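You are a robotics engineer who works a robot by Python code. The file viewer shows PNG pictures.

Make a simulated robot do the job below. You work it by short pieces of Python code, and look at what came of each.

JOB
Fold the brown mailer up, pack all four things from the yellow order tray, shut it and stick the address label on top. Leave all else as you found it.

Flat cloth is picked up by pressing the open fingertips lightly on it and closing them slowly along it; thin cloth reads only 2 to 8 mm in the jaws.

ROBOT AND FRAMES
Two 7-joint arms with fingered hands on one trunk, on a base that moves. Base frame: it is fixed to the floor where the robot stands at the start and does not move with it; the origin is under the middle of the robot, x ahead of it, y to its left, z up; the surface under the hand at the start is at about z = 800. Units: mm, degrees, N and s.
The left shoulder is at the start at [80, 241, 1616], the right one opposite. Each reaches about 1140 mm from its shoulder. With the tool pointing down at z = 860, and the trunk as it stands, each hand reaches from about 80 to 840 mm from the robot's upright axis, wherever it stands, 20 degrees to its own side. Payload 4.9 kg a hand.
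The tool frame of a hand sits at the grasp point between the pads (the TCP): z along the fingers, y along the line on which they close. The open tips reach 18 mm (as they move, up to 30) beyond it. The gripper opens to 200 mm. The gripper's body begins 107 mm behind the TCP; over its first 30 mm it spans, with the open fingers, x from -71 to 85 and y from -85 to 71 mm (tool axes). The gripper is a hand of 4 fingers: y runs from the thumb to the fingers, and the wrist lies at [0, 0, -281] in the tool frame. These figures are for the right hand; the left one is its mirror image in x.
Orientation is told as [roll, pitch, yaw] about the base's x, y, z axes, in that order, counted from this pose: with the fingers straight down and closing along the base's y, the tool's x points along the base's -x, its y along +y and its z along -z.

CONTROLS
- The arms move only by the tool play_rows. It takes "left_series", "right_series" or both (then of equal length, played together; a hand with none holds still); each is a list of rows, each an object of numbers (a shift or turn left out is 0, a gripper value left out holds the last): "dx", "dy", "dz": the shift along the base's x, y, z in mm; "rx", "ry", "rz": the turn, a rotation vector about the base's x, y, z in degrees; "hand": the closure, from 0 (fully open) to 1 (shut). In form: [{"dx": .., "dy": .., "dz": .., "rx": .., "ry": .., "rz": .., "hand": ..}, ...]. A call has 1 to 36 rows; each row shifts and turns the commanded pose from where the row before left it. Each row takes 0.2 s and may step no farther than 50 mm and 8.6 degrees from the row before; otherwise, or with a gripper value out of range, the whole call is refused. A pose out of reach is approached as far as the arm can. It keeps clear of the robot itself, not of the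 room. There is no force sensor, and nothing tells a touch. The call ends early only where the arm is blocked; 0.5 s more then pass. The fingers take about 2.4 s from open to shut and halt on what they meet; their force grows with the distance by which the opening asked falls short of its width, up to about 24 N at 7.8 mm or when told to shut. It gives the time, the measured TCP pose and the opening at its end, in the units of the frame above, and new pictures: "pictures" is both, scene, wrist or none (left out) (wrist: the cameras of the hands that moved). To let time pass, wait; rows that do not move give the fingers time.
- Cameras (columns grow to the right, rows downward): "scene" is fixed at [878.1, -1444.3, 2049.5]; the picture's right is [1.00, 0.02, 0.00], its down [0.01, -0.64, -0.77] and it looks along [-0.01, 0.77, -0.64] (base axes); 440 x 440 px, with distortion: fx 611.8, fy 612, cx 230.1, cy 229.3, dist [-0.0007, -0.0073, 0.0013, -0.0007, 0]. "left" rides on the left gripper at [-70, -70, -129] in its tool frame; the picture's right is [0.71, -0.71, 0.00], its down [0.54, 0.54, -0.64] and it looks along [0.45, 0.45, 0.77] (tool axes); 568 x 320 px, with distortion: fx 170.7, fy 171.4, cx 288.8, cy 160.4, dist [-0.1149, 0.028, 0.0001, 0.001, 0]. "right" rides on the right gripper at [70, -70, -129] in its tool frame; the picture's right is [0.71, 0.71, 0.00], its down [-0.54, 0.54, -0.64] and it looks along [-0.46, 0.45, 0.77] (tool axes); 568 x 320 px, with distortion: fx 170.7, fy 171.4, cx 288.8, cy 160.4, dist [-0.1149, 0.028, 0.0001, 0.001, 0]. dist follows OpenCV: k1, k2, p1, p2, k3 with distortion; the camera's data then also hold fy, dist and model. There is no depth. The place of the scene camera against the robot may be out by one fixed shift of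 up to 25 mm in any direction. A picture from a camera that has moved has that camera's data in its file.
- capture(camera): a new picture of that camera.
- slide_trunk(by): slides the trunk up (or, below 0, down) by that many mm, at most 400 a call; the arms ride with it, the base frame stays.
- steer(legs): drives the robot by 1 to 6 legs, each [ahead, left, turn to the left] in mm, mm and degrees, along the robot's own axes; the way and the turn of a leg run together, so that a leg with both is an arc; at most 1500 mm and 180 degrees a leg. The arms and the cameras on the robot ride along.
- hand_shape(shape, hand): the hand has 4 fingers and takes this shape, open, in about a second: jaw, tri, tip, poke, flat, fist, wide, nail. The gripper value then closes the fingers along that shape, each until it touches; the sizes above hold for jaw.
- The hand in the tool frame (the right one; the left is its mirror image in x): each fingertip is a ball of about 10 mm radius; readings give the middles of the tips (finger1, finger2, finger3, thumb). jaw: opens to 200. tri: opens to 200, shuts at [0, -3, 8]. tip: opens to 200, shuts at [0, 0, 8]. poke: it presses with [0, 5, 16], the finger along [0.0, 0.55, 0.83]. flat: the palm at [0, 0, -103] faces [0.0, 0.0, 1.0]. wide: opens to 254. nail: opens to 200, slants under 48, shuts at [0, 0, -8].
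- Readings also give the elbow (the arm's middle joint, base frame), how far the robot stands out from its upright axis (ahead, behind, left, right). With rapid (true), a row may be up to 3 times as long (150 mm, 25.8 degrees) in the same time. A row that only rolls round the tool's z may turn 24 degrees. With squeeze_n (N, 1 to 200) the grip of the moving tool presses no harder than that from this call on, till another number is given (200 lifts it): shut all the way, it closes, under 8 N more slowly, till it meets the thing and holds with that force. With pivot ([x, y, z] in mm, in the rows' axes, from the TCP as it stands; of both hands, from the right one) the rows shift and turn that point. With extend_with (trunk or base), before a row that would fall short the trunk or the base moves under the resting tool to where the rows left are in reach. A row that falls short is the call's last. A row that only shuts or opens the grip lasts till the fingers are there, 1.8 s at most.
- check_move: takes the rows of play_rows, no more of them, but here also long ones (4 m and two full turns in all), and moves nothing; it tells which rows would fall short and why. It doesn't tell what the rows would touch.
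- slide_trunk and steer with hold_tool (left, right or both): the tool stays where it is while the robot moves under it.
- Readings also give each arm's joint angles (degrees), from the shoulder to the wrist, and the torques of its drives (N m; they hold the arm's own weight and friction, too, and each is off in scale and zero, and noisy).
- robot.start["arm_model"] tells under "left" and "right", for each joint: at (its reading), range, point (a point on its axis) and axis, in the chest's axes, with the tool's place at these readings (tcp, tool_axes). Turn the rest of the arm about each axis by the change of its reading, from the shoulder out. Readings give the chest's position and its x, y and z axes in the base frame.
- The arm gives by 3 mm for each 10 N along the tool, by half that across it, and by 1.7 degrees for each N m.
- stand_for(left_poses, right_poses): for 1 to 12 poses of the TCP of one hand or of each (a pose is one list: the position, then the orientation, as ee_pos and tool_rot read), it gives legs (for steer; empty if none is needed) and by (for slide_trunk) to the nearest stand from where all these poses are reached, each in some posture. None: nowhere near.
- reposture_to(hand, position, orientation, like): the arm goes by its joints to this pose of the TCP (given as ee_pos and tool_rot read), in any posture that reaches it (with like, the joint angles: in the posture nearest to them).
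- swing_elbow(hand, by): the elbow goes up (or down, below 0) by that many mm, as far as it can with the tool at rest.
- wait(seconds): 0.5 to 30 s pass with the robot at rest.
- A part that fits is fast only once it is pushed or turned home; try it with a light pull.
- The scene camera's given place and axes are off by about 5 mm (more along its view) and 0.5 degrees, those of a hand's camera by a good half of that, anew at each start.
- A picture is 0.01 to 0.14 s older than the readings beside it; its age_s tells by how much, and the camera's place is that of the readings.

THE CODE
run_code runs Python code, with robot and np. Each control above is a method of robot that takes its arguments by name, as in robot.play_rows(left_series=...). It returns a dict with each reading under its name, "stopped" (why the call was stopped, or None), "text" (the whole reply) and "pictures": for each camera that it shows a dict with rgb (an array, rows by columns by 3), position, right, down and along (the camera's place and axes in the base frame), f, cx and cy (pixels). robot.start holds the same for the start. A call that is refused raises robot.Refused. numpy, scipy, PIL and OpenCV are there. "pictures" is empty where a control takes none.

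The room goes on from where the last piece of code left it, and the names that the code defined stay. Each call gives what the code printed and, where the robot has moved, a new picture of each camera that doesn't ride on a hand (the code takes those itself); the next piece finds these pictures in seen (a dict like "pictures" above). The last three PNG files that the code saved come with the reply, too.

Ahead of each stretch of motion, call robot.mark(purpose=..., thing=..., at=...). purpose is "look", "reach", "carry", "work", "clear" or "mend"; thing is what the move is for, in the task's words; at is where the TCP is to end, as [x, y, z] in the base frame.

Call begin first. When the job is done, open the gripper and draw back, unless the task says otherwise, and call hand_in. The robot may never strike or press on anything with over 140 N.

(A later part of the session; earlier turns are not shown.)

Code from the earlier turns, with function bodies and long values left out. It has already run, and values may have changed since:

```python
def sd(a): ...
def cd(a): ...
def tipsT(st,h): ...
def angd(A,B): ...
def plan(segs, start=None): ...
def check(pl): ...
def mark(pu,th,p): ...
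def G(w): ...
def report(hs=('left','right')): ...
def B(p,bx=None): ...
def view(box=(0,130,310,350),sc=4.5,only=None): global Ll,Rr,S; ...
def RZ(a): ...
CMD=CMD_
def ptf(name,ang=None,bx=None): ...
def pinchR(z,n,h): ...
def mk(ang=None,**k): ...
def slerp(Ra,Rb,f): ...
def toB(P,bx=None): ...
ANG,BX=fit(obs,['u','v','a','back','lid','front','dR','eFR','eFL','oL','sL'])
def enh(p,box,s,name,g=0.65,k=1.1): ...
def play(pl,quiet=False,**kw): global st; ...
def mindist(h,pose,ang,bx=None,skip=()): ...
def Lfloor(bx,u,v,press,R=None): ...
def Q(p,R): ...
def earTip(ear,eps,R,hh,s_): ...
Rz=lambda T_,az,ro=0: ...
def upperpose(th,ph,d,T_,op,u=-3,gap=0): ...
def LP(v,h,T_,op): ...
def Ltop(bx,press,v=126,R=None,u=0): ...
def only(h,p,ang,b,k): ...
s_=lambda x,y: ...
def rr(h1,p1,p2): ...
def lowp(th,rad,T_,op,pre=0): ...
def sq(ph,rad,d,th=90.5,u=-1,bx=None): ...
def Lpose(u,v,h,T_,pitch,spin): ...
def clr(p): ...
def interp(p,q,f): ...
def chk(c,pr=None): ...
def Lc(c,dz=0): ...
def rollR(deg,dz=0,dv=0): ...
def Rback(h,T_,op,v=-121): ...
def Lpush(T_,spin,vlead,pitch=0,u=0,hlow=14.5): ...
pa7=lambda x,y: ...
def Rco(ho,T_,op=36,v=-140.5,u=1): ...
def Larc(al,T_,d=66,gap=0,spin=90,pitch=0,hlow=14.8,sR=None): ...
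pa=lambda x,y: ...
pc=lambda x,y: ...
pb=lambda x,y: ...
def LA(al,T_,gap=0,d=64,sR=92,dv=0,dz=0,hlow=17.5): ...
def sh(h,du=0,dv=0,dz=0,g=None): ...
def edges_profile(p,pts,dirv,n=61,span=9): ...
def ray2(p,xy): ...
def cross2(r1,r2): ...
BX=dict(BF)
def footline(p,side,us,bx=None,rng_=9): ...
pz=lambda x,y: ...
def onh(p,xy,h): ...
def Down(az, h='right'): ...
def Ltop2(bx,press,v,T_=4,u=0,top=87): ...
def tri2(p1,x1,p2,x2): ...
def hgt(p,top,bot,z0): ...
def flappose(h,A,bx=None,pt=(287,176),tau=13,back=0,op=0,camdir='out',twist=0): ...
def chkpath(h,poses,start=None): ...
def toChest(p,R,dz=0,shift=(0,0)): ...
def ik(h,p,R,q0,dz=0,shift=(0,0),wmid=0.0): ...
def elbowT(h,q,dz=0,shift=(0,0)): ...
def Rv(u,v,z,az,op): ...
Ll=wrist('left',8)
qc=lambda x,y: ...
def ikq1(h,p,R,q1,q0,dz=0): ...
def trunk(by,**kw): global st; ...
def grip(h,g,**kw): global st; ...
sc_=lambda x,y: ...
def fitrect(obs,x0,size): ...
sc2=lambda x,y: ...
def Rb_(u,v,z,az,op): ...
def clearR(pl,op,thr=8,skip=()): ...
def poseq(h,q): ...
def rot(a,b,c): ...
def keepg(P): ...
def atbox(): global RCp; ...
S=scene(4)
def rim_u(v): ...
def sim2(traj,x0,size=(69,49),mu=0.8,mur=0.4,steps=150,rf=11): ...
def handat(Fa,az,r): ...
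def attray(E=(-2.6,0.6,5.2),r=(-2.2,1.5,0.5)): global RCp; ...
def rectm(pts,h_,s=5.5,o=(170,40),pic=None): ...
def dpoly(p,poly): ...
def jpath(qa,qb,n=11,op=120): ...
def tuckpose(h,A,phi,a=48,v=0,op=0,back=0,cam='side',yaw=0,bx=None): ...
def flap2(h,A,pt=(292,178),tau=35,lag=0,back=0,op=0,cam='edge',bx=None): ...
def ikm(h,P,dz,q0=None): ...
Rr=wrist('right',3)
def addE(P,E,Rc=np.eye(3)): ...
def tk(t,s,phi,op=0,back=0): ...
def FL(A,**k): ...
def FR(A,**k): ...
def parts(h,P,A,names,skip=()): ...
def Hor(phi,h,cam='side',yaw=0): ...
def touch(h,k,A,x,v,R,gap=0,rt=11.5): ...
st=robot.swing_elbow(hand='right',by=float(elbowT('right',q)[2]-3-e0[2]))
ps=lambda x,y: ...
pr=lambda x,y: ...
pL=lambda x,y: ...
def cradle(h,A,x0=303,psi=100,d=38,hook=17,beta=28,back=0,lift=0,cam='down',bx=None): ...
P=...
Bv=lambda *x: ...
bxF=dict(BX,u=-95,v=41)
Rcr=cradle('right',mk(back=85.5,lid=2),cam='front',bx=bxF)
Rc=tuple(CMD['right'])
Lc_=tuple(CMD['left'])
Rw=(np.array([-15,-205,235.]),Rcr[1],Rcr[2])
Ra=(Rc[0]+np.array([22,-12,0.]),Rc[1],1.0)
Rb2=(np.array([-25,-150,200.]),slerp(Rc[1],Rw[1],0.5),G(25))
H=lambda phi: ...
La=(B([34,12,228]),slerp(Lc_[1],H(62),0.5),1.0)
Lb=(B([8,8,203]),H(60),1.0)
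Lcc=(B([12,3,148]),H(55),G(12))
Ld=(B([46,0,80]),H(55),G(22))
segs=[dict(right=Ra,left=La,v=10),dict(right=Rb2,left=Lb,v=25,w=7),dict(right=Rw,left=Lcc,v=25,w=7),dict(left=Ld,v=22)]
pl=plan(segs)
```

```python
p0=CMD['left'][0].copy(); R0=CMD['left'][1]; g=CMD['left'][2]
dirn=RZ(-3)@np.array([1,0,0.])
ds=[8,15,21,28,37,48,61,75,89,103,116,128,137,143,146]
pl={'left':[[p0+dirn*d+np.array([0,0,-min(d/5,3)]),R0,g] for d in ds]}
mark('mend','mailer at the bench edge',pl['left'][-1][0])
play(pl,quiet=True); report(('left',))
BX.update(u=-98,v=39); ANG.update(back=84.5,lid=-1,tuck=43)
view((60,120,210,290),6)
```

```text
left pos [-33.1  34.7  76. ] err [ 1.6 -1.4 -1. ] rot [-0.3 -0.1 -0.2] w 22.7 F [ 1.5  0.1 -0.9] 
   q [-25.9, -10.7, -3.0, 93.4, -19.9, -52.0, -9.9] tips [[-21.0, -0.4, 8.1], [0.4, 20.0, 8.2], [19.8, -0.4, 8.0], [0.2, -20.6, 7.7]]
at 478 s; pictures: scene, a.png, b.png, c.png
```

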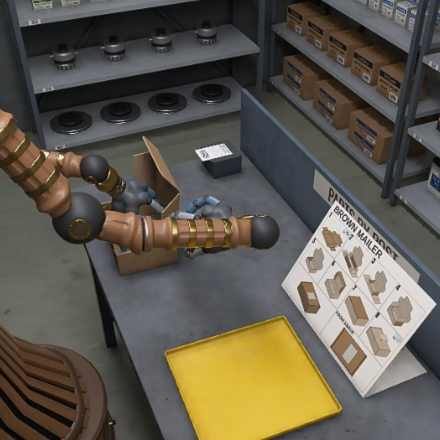

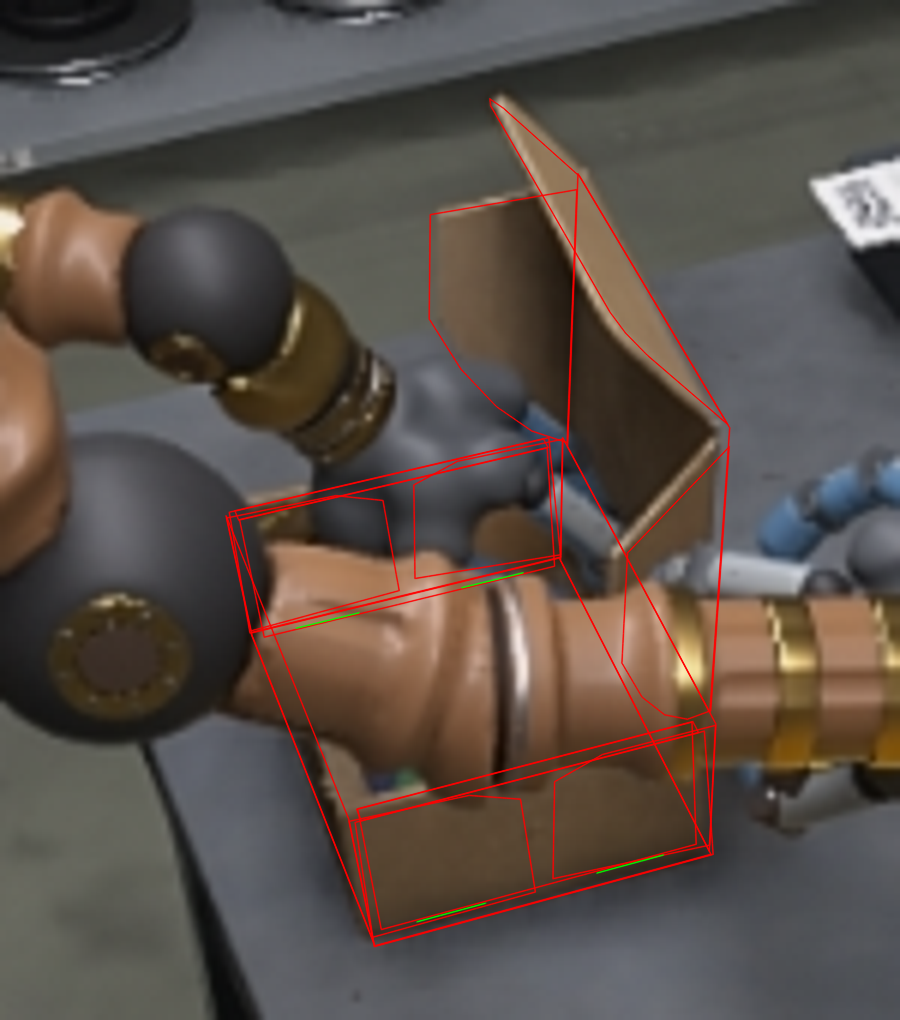

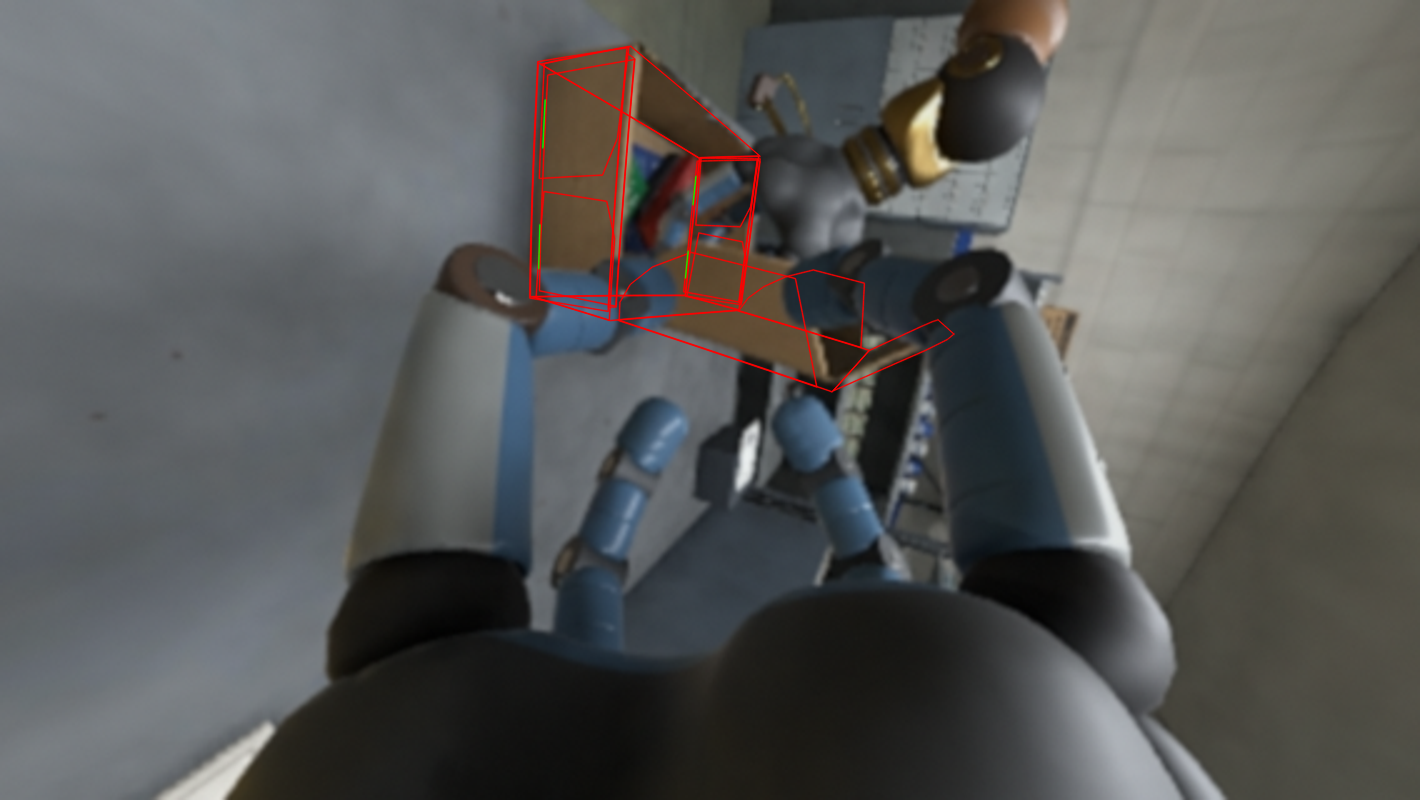

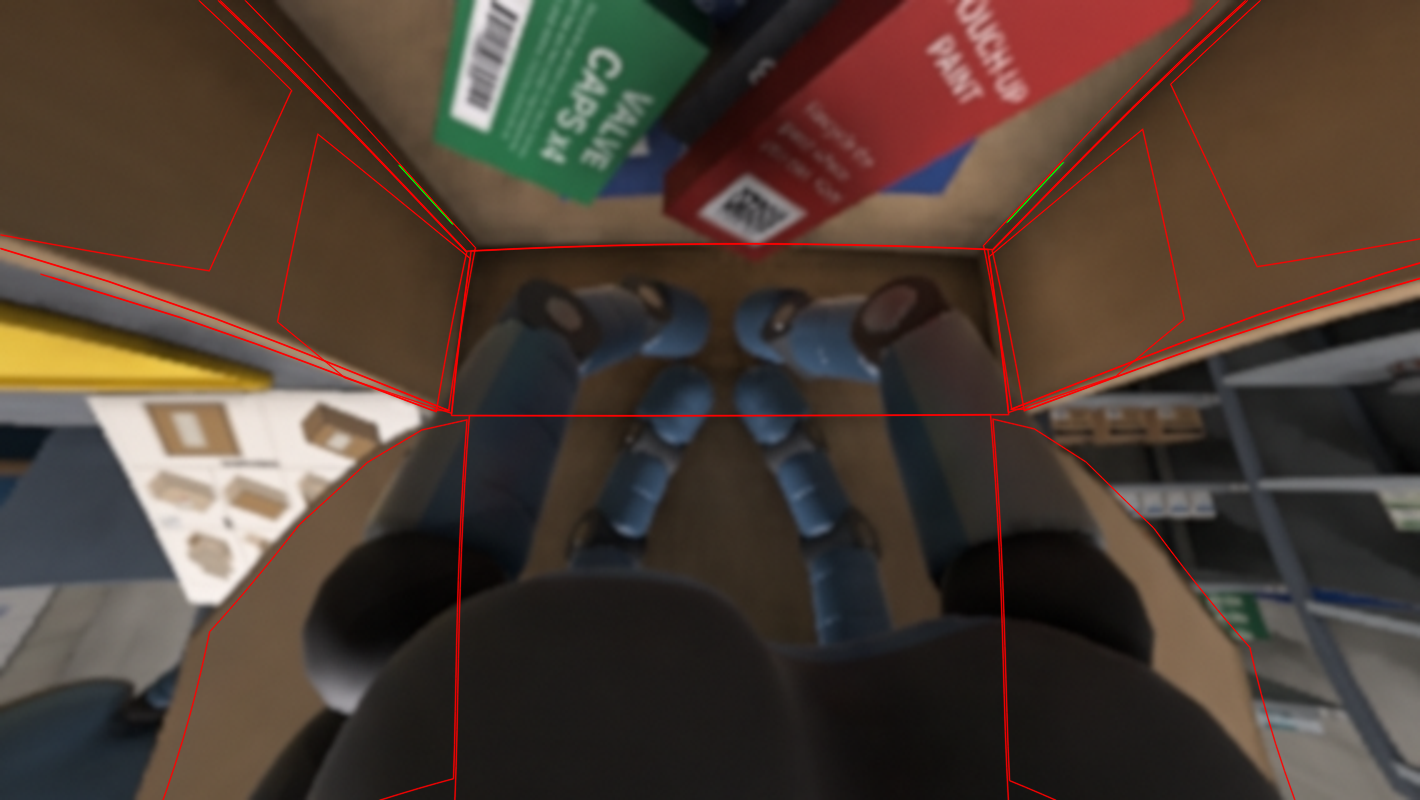

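```python
BX.update(u=-99,v=39,a=-2.5); ANG.update(back=84.5,lid=0,tuck=43,dL=68,dR=56)
Lc_=tuple(CMD['left']); Lp=cradle('left',ANG,cam='front',back=68)
print(np.round(toB(Lp[0])),mindist('left',Lp,ANG,BX),angd(Lc_[1],Lp[1]))
La=(B([25,2,110]),Lc_[1],G(24)); Lb=(B([-22,45,160]),slerp(Lc_[1],Lp[1],0.12),G(28)); Lcc=(B([-30,150,200]),slerp(Lc_[1],Lp[1],0.45),G(40)); Ld=(B([25,225,225]),slerp(Lc_[1],Lp[1],0.8),G(55))
ER=np.array([0.3,-2.0,5.7]); RcR=rot(-1.5,-1.1,0.5); EL=np.array([-1,1.0,1.0]); RcL=rot(0.3,-0.3,0.3)
Rp_=cradle('right',ANG,cam='front',back=68)
segs=[dict(left=La,v=26),dict(left=Lb,v=38),dict(left=Lcc,v=40),dict(left=Ld,v=38),dict(left=addE(Lp,EL,RcL),right=addE(Rp_,ER,RcR),v=28)]
pl=plan(segs); q=np.array(st['left_joint angles'])
for i,(a,b) in enumerate(zip(pl['left'],pl['right'])):
    q,e=ik('left',a[0],a[1],q); print(i,np.round(toB(a[0])),mindist('left',a,ANG,BX),mindist('right',b,ANG,BX),np.round(q),round(e))
check(pl)
```

```text
[127. 196. 194.] (47.0, 'f1tip', 'dL') 83.09812131571006
0 [45.  1. 94.] (21.1, 'f2tip', 'lid') (68.7, 'f1tip', 'dR') [-26. -13.  -3.  98. -20. -55. -10.] 0
1 [ 25.   2. 110.] (42.0, 'f2tip', 'lid') (68.7, 'f1tip', 'dR') [-26. -16.  -4. 102. -20. -57. -10.] 0
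2 [  9.  16. 127.] (50.3, 'th0', 'front') (68.7, 'f1tip', 'dR') [-26. -18.  -1. 107. -14. -58. -16.] 0
3 [ -6.  31. 143.] (53.7, 'f30', 'dL') (68.7, 'f1tip', 'dR') [-27. -21.   2. 112.  -7. -61. -21.] 0
4 [-22.  45. 160.] (45.6, 'f30', 'dL') (68.7, 'f1tip', 'dR') [-27. -23.   5. 117.  -1. -63. -26.] 0
5 [-24.  71. 170.] (21.9, 'f30', 'dL') (68.7, 'f1tip', 'dR') [-26. -23.  12. 118.  13. -68. -36.] 0
6 [-26.  98. 180.] (15.9, 'f31', 'dL') (68.7, 'f1tip', 'dR') [-25. -21.  19. 118.  24. -75. -45.] 0
7 [-28. 124. 190.] (20.2, 'f31', 'dL') (68.7, 'f1tip', 'dR') [-24. -18.  26. 116.  33. -84. -53.] 0
8 [-30. 150. 200.] (30.9, 'f32', 'dL') (68.7, 'f1tip', 'dR') [-22. -14.  32. 112.  38. -94. -59.] 0
9 [-16. 169. 206.] (21.2, 'f22', 'dL') (68.7, 'f1tip', 'dR') [ -20.   -6.   37.  106.   39. -105.  -66.] 0
10 [ -2. 188. 212.] (13.6, 'f22', 'dL') (68.7, 'f1tip', 'dR') [  -4.    2.   28.   98.   37. -115.  -72.] 0
11 [ 11. 206. 219.] (20.5, 'f2tip', 'dL') (68.7, 'f1tip', 'dR') [  60.   11.  -41.   88.   50. -115.  -67.] 0
12 [ 25. 225. 225.] (38.6, 'f2tip', 'dL') (68.7, 'f1tip', 'dR') [  59.   19.  -46.   77.   60. -115.  -66.] 0
13 [ 50. 218. 217.] (37.4, 'f2tip', 'dL') (58.0, 'f1tip', 'dR') [  52.   25.  -45.   67.   65. -112.  -68.] 0
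14 [ 75. 211. 210.] (39.8, 'f2tip', 'dL') (49.6, 'f1tip', 'dR') [  45.   31.  -43.   54.   70. -110.  -71.] 0
15 [101. 204. 202.] (42.2, 'f1tip', 'dL') (43.4, 'f1tip', 'dR') [  35.   39.  -42.   36.   74. -108.  -78.] 0
16 [126. 197. 195.] (47.2, 'f1tip', 'dL') (39.1, 'f1tip', 'dR') [  23.   49.  -38.   11.   76. -105.  -90.] 15
left 17 rows: left hand would fall short: row 17 (row 17: the arm is stretched; short by 13.0 mm and 2.0 degrees; the last pose is in reach with the trunk moved by -150.0 mm; with extend_with the robot looks for a place from which the rows are in reach)
left fingertips at the last pose, as now bent (base frame): [[624.0, 207.0, 1004.0], [653.0, 207.0, 1001.0], [652.0, 219.0, 975.0], [622.0, 220.0, 977.0]]
right 17 rows: every row is in reach
right fingertips at the last pose, as now bent (base frame): [[752.0, -148.0, 1018.0], [791.0, -108.0, 1013.0], [805.0, -129.0, 962.0], [766.0, -169.0, 967.0]]
at 478 s; pictures: scene
```

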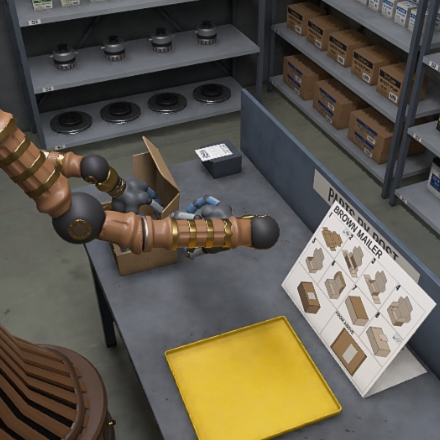

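```python
CK=dict(cam='front',beta=34,hook=15,d=38,x0=306)
def CR(h,A,out=0,lift=0,E=True):
    s=1 if h=='left' else -1; P=cradle(h,A,lift=lift,**CK); P=(P[0]+RZ(BX['a'])@np.array([0,s*out,0]),P[1],P[2])
    return (addE(P,EL,RcL) if h=='left' else addE(P,ER,RcR)) if E else P
Lp=CR('left',ANG,out=46,lift=10); Rp_=CR('right',ANG,out=54,lift=12)
La=(B([22,2,110]),Lc_[1],G(24)); Lb=(B([-30,45,150]),slerp(Lc_[1],Lp[1],0.1),G(28)); Lcc=(B([-40,165,175]),slerp(Lc_[1],Lp[1],0.35),G(40)); Ld=(B([25,228,185]),slerp(Lc_[1],Lp[1],0.72),G(55))
segs=[dict(left=La,v=26),dict(left=Lb,v=40),dict(left=Lcc,v=42),dict(left=Ld,v=35),dict(left=Lp,right=Rp_,v=24)]
pl=plan(segs); q=np.array(st['left_joint angles'])
for i,(a,b) in enumerate(zip(pl['left'],pl['right'])):
    q,e=ik('left',a[0],a[1],q); print(i,np.round(toB(a[0])),mindist('left',a,ANG,BX),mindist('right',b,ANG,BX),np.round(q),round(e))
for h,pre in (('left',[s['left'] for s in segs]),('right',[Rp_])):
    print(chkpath(h,pre+[CR(h,mk(back=86,lid=l)) for l in (-1,15,30,42,52)]))
for l in (30,45,52,56):
    A=mk(back=86,lid=l,dL=100,dR=100); P=CR('left',A,E=False); print(l,parts('left',P,A,['f1','f2','f3','th','cam']))
```

```text
0 [50.  1. 88.] (15.1, 'f2tip', 'lid') (68.7, 'f1tip', 'dR') [-26. -12.  -3.  96. -20. -54. -10.] 0
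1 [36.  1. 99.] (30.0, 'f2tip', 'lid') (68.7, 'f1tip', 'dR') [-26. -14.  -4.  99. -20. -55. -10.] 0
2 [ 22.   2. 110.] (44.3, 'th0', 'front') (68.7, 'f1tip', 'dR') [-26. -16.  -4. 102. -21. -57.  -9.] 0
3 [ -4.  24. 130.] (47.4, 'th1', 'front') (68.7, 'f1tip', 'dR') [-27. -20.  -1. 109. -13. -59. -16.] 0
4 [-30.  45. 150.] (52.8, 'f30', 'dL') (68.7, 'f1tip', 'dR') [-27. -24.   3. 116.  -5. -61. -22.] 0
5 [-33.  85. 158.] (29.3, 'f30', 'dL') (68.7, 'f1tip', 'dR') [-27. -25.  12. 118.  10. -65. -34.] 0
6 [-37. 125. 167.] (31.3, 'f31', 'dL') (68.7, 'f1tip', 'dR') [-27. -24.  21. 118.  23. -71. -45.] 0
7 [-40. 165. 175.] (42.9, 'f21', 'dL') (68.7, 'f1tip', 'dR') [-26. -22.  30. 116.  32. -80. -54.] 0
8 [-24. 181. 178.] (23.3, 'f21', 'dL') (68.7, 'f1tip', 'dR') [-26. -15.  37. 110.  37. -91. -61.] 0
9 [ -8. 196. 180.] (14.6, 'f21', 'dL') (68.7, 'f1tip', 'dR') [ -23.   -6.   42.  103.   36. -102.  -69.] 0
10 [  9. 212. 182.] (24.6, 'f22', 'dL') (68.7, 'f1tip', 'dR') [ -18.    4.   45.   94.   31. -112.  -77.] 0
11 [ 25. 228. 185.] (39.2, 'f2tip', 'dL') (68.7, 'f1tip', 'dR') [  23.   10.    3.   84.   36. -115.  -77.] 0
12 [ 42. 219. 188.] (35.6, 'f2tip', 'dL') (58.0, 'f1tip', 'dR') [  30.   14.   -8.   78.   40. -115.  -74.] 0
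13 [ 59. 210. 192.] (33.1, 'f2tip', 'dL') (47.9, 'f1tip', 'dR') [  31.   18.  -12.   70.   44. -115.  -73.] 0
14 [ 76. 201. 195.] (27.5, 'f1tip', 'dL') (39.0, 'f1tip', 'dR') [  29.   23.  -13.   62.   47. -115.  -73.] 0
15 [ 92. 192. 199.] (25.9, 'f1tip', 'dL') (30.8, 'f1tip', 'dR') [  27.   28.  -13.   53.   49. -115.  -75.] 0
16 [109. 183. 202.] (25.7, 'f1tip', 'dL') (23.8, 'f1tip', 'dR') [  23.   35.  -13.   40.   51. -114.  -78.] 0
every row is in reach
left 
every row is in reach
right 
30 {'f1': (1.1, 'dL'), 'f2': (1.0, 'lid'), 'f3': (17.4, 'lid'), 'th': (27.9, 'dL'), 'cam': (145.9, 'tuck')}
45 {'f1': (1.1, 'dL'), 'f2': (1.0, 'lid'), 'f3': (17.4, 'lid'), 'th': (27.9, 'dL'), 'cam': (145.9, 'tuck')}
52 {'f1': (1.1, 'dL'), 'f2': (1.0, 'lid'), 'f3': (17.4, 'lid'), 'th': (27.9, 'dL'), 'cam': (145.9, 'tuck')}
56 {'f1': (1.1, 'dL'), 'f2': (1.0, 'lid'), 'f3': (17.4, 'lid'), 'th': (27.9, 'dL'), 'cam': (141.4, 'table')}
at 478 s; pictures: scene
```

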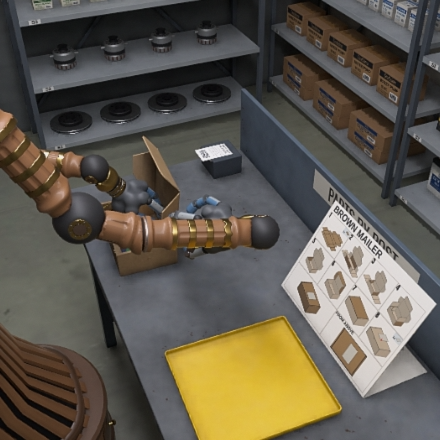

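```python
Lcc=(B([-42,175,175]),slerp(Lc_[1],Lp[1],0.35),G(40)); Ld=(B([25,236,183]),slerp(Lc_[1],Lp[1],0.72),G(55))
segs=[dict(left=La,v=26),dict(left=Lb,v=40),dict(left=Lcc,v=45),dict(left=Ld,v=35),dict(left=Lp,right=Rp_,v=24)]
pl=plan(segs); print(min(mindist('left',a,ANG,BX) for a in pl['left'][1:]))
mark('mend','dust flaps of the mailer lid',Lp[0])
play(pl,quiet=True); report()
view((60,120,210,290),6)
```

```text
(22.3, 'f21', 'dL')
left pos [ 20.5 217.6 199.3] err [ 2.4  0.1 -2.7] rot [-0.3  0.1  0.1] w 60.0 F [-0.3  0.3 -0. ] 
   q [23.5, 33.3, -12.2, 42.6, 51.0, -114.3, -77.1] tips [[-38.7, 0.3, 8.0], [0.4, 38.9, 7.9], [39.1, 0.1, 7.3], [0.6, -38.4, 7.9]]
right pos [   4.3 -155.4  199.4] err [-0.9  2.8 -7.1] rot [ 1.7  0.9 -0.5] w 58.7 F [-0.5 -0.   0.4] 
   q [24.3, 24.7, -23.3, 57.8, 62.0, -107.6, -62.6] tips [[40.3, -0.4, 7.5], [0.3, 40.4, 8.5], [-39.8, -0.1, 8.2], [-0.3, -40.3, 8.7]]
at 484 s; pictures: scene, a.png, b.png, c.png
```

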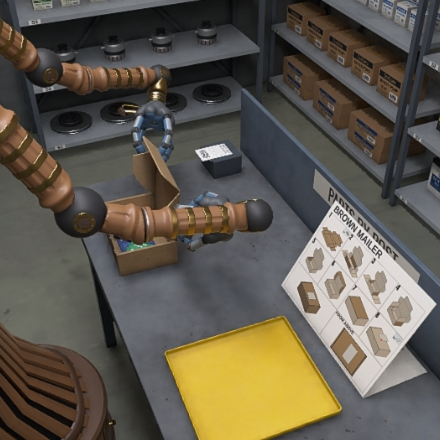

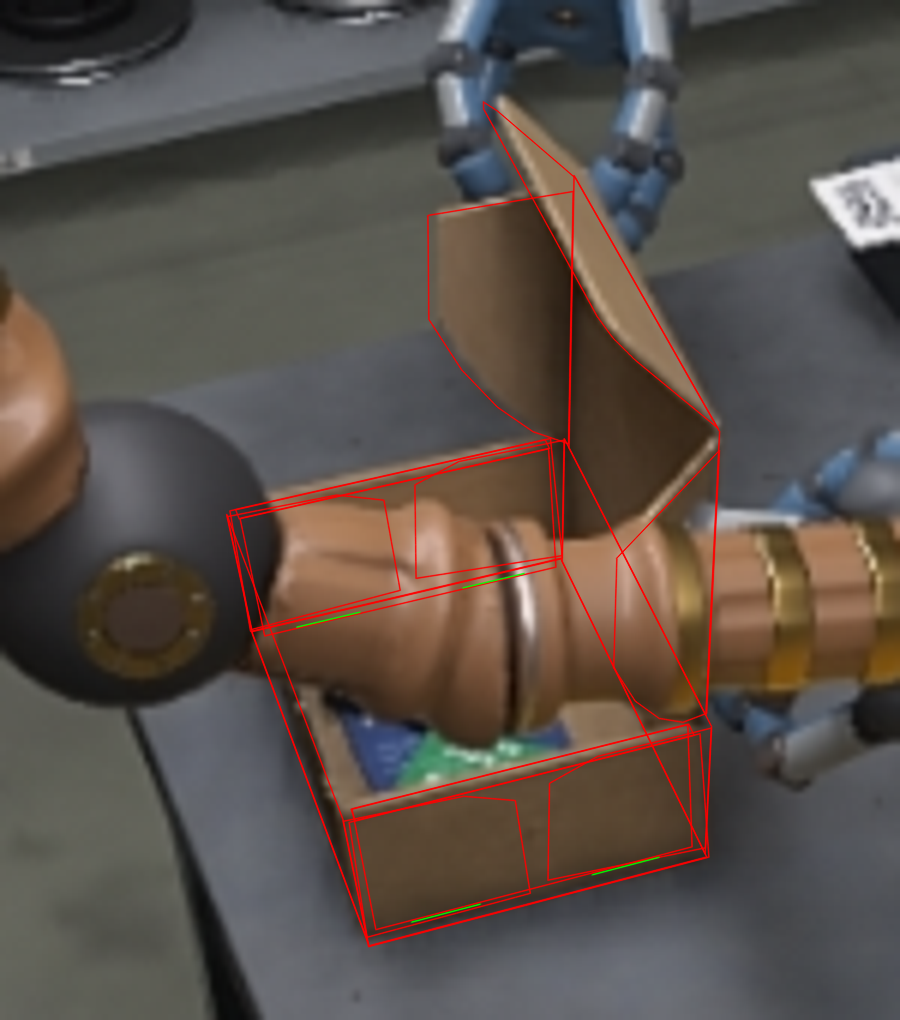

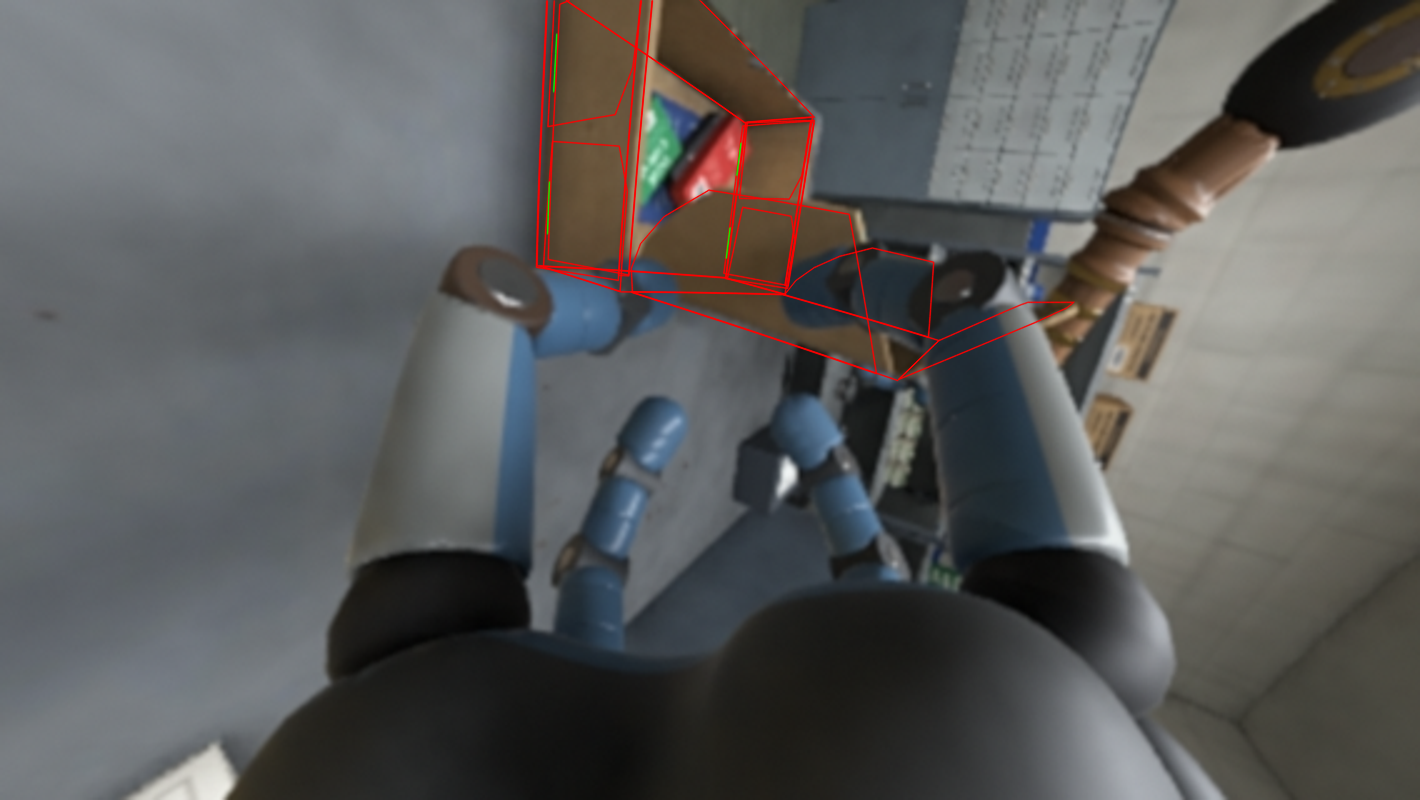

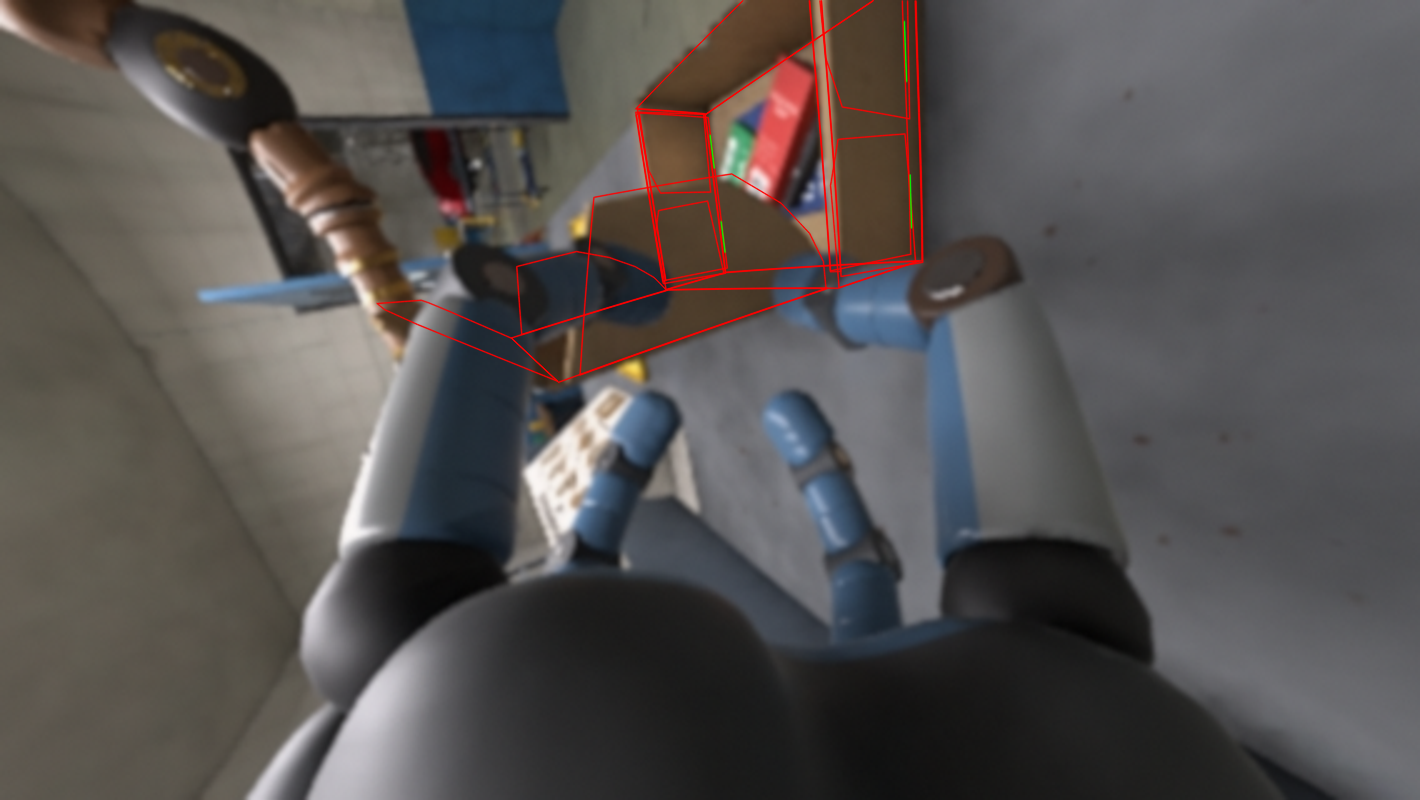

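```python
EL=np.array([-2.2,0,2.3]); ER=np.array([0.9,-2.3,6.5]); ANG['dL']=62
segs=[dict(left=CR('left',ANG,out=27,lift=9),right=CR('right',ANG,out=31,lift=11),v=12),dict(left=CR('left',ANG,out=12,lift=4),right=CR('right',ANG,out=13,lift=5),v=7),dict(left=CR('left',ANG,out=-1.5,lift=0),right=CR('right',ANG,out=-1.5,lift=0),v=6)]
pl=plan(segs); print(len(pl['left']))
mark('work','dust flaps of the mailer lid',segs[-1]['left'][0])
play(pl,quiet=True); report()
ANG.update(dL=100,dR=100)
Rp,t=ptf('lid')
for h in ('left','right'): print([np.round((x-t)@Rp,1) for x in tipsT(st,h)])
view((60,120,210,290),6)
```

```text
8
left pos [  5.2 169.2 201.9] err [ 0.3 -0.3 -2.4] rot [-0.4  0.2 -0. ] w 59.7 F [ 0.1 -1.5  0.3] 
   q [20.6, 27.7, -11.4, 52.1, 52.6, -114.7, -71.3] tips [[-39.7, -0.7, 7.7], [0.4, 38.9, 7.9], [39.1, 0.1, 7.3], [0.6, -38.4, 7.9]]
right pos [  -4.8 -101.   203.2] err [-1.1  1.5 -5.3] rot [ 1.7  0.8 -0.4] w 59.0 F [-0.6  2.6  1.1] 
   q [20.5, 21.8, -23.4, 62.4, 62.8, -105.0, -58.3] tips [[38.3, -1.2, 6.9], [0.3, 40.4, 8.5], [-39.8, -0.1, 8.2], [-0.3, -40.3, 8.7]]
[array([305.2, 124.9,  43. ]), array([304.9, 104.2,  -9.4]), array([259.8, 133. , -20.9]), array([259.3, 152.6,  29.9])]
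[array([ 305.9, -127.4,   40.3]), array([ 307.4, -103.7,  -10.8]), array([ 260.3, -133.5,  -22.8]), array([ 259.3, -154.5,   29.4])]
at 486 s; pictures: scene, a.png, b.png, c.png
```

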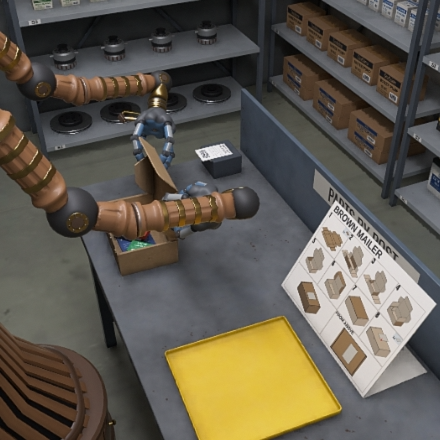

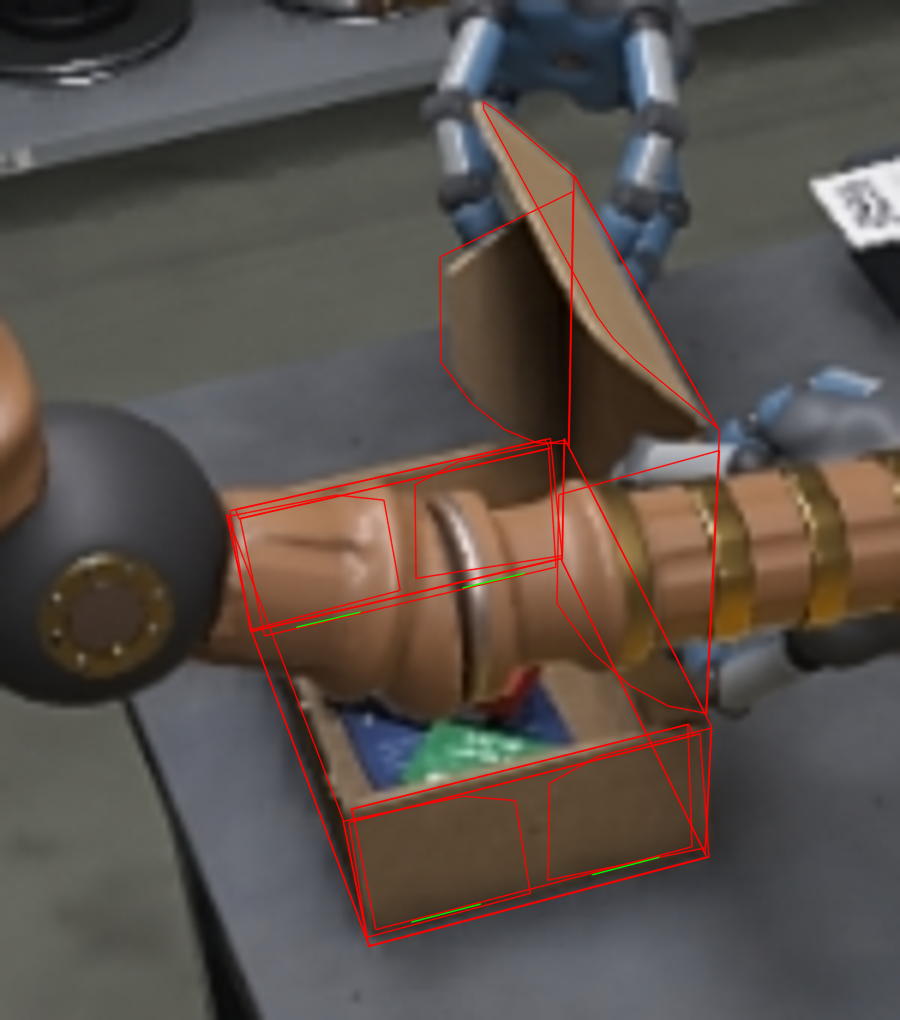

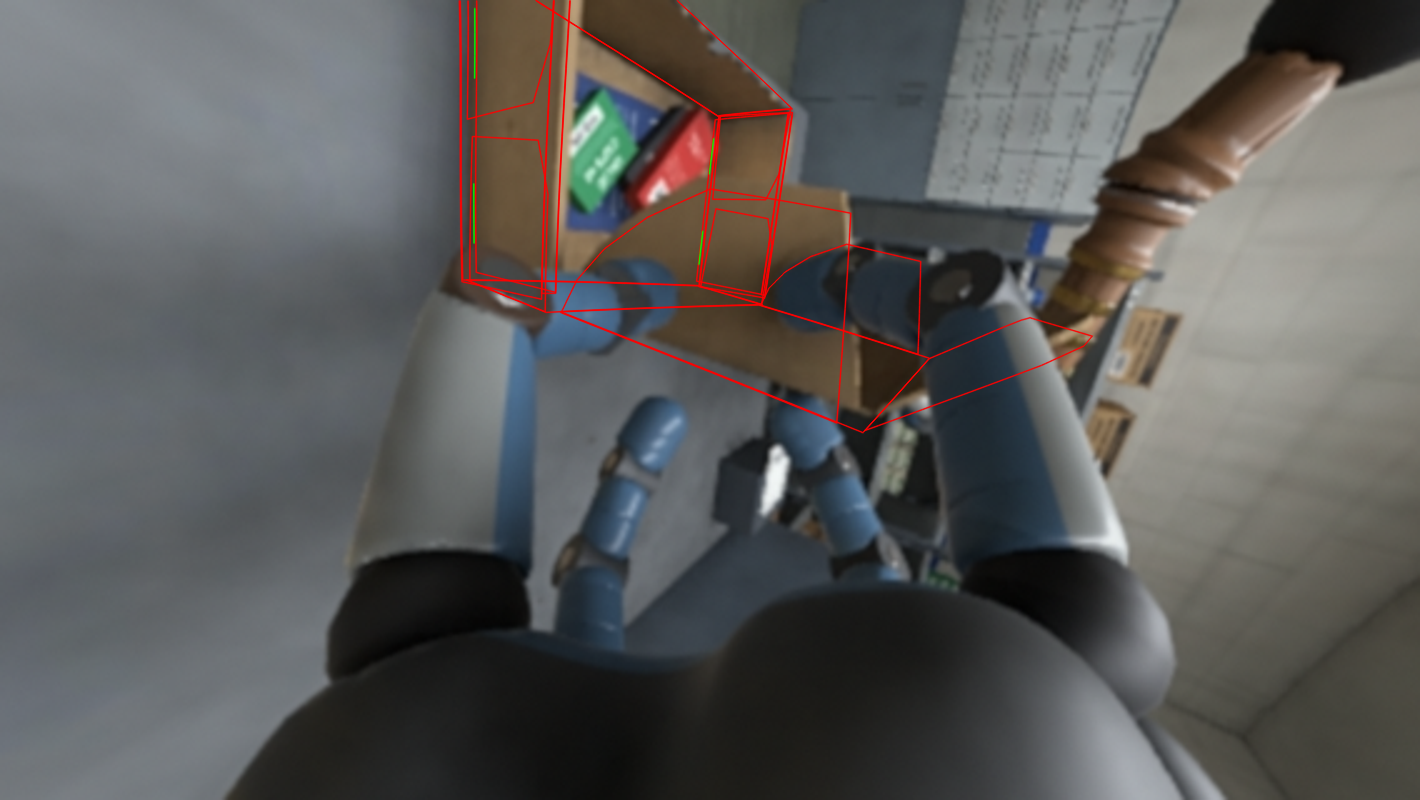

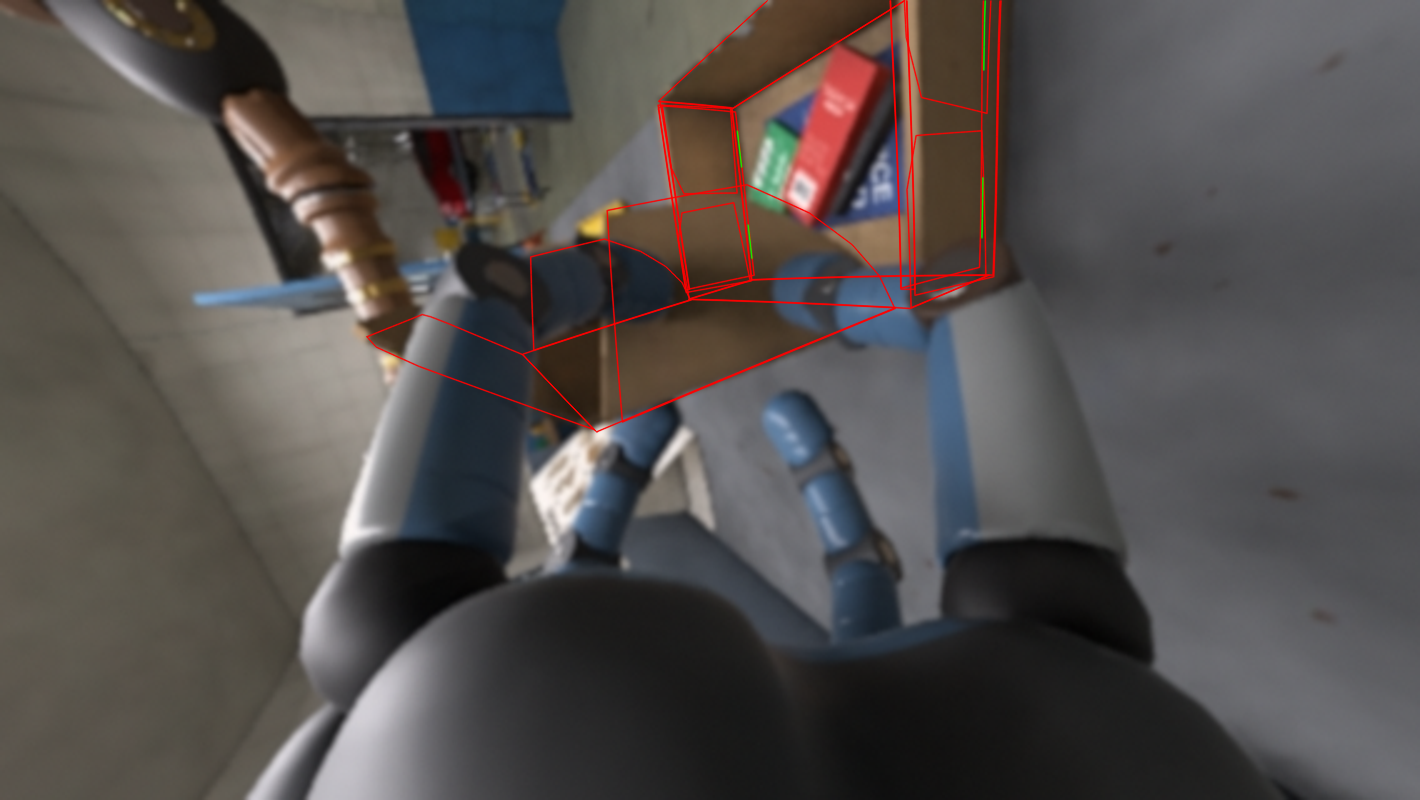

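```python
enh(Rr,(170,0,390,190),5.5,'b.png',g=0.75); enh(Ll,(200,0,420,190),5.5,'c.png',g=0.7); enh(S,(100,130,200,285),7,'a.png',g=0.8)
```

```text
at 486 s; pictures: b.png, c.png, a.png
```

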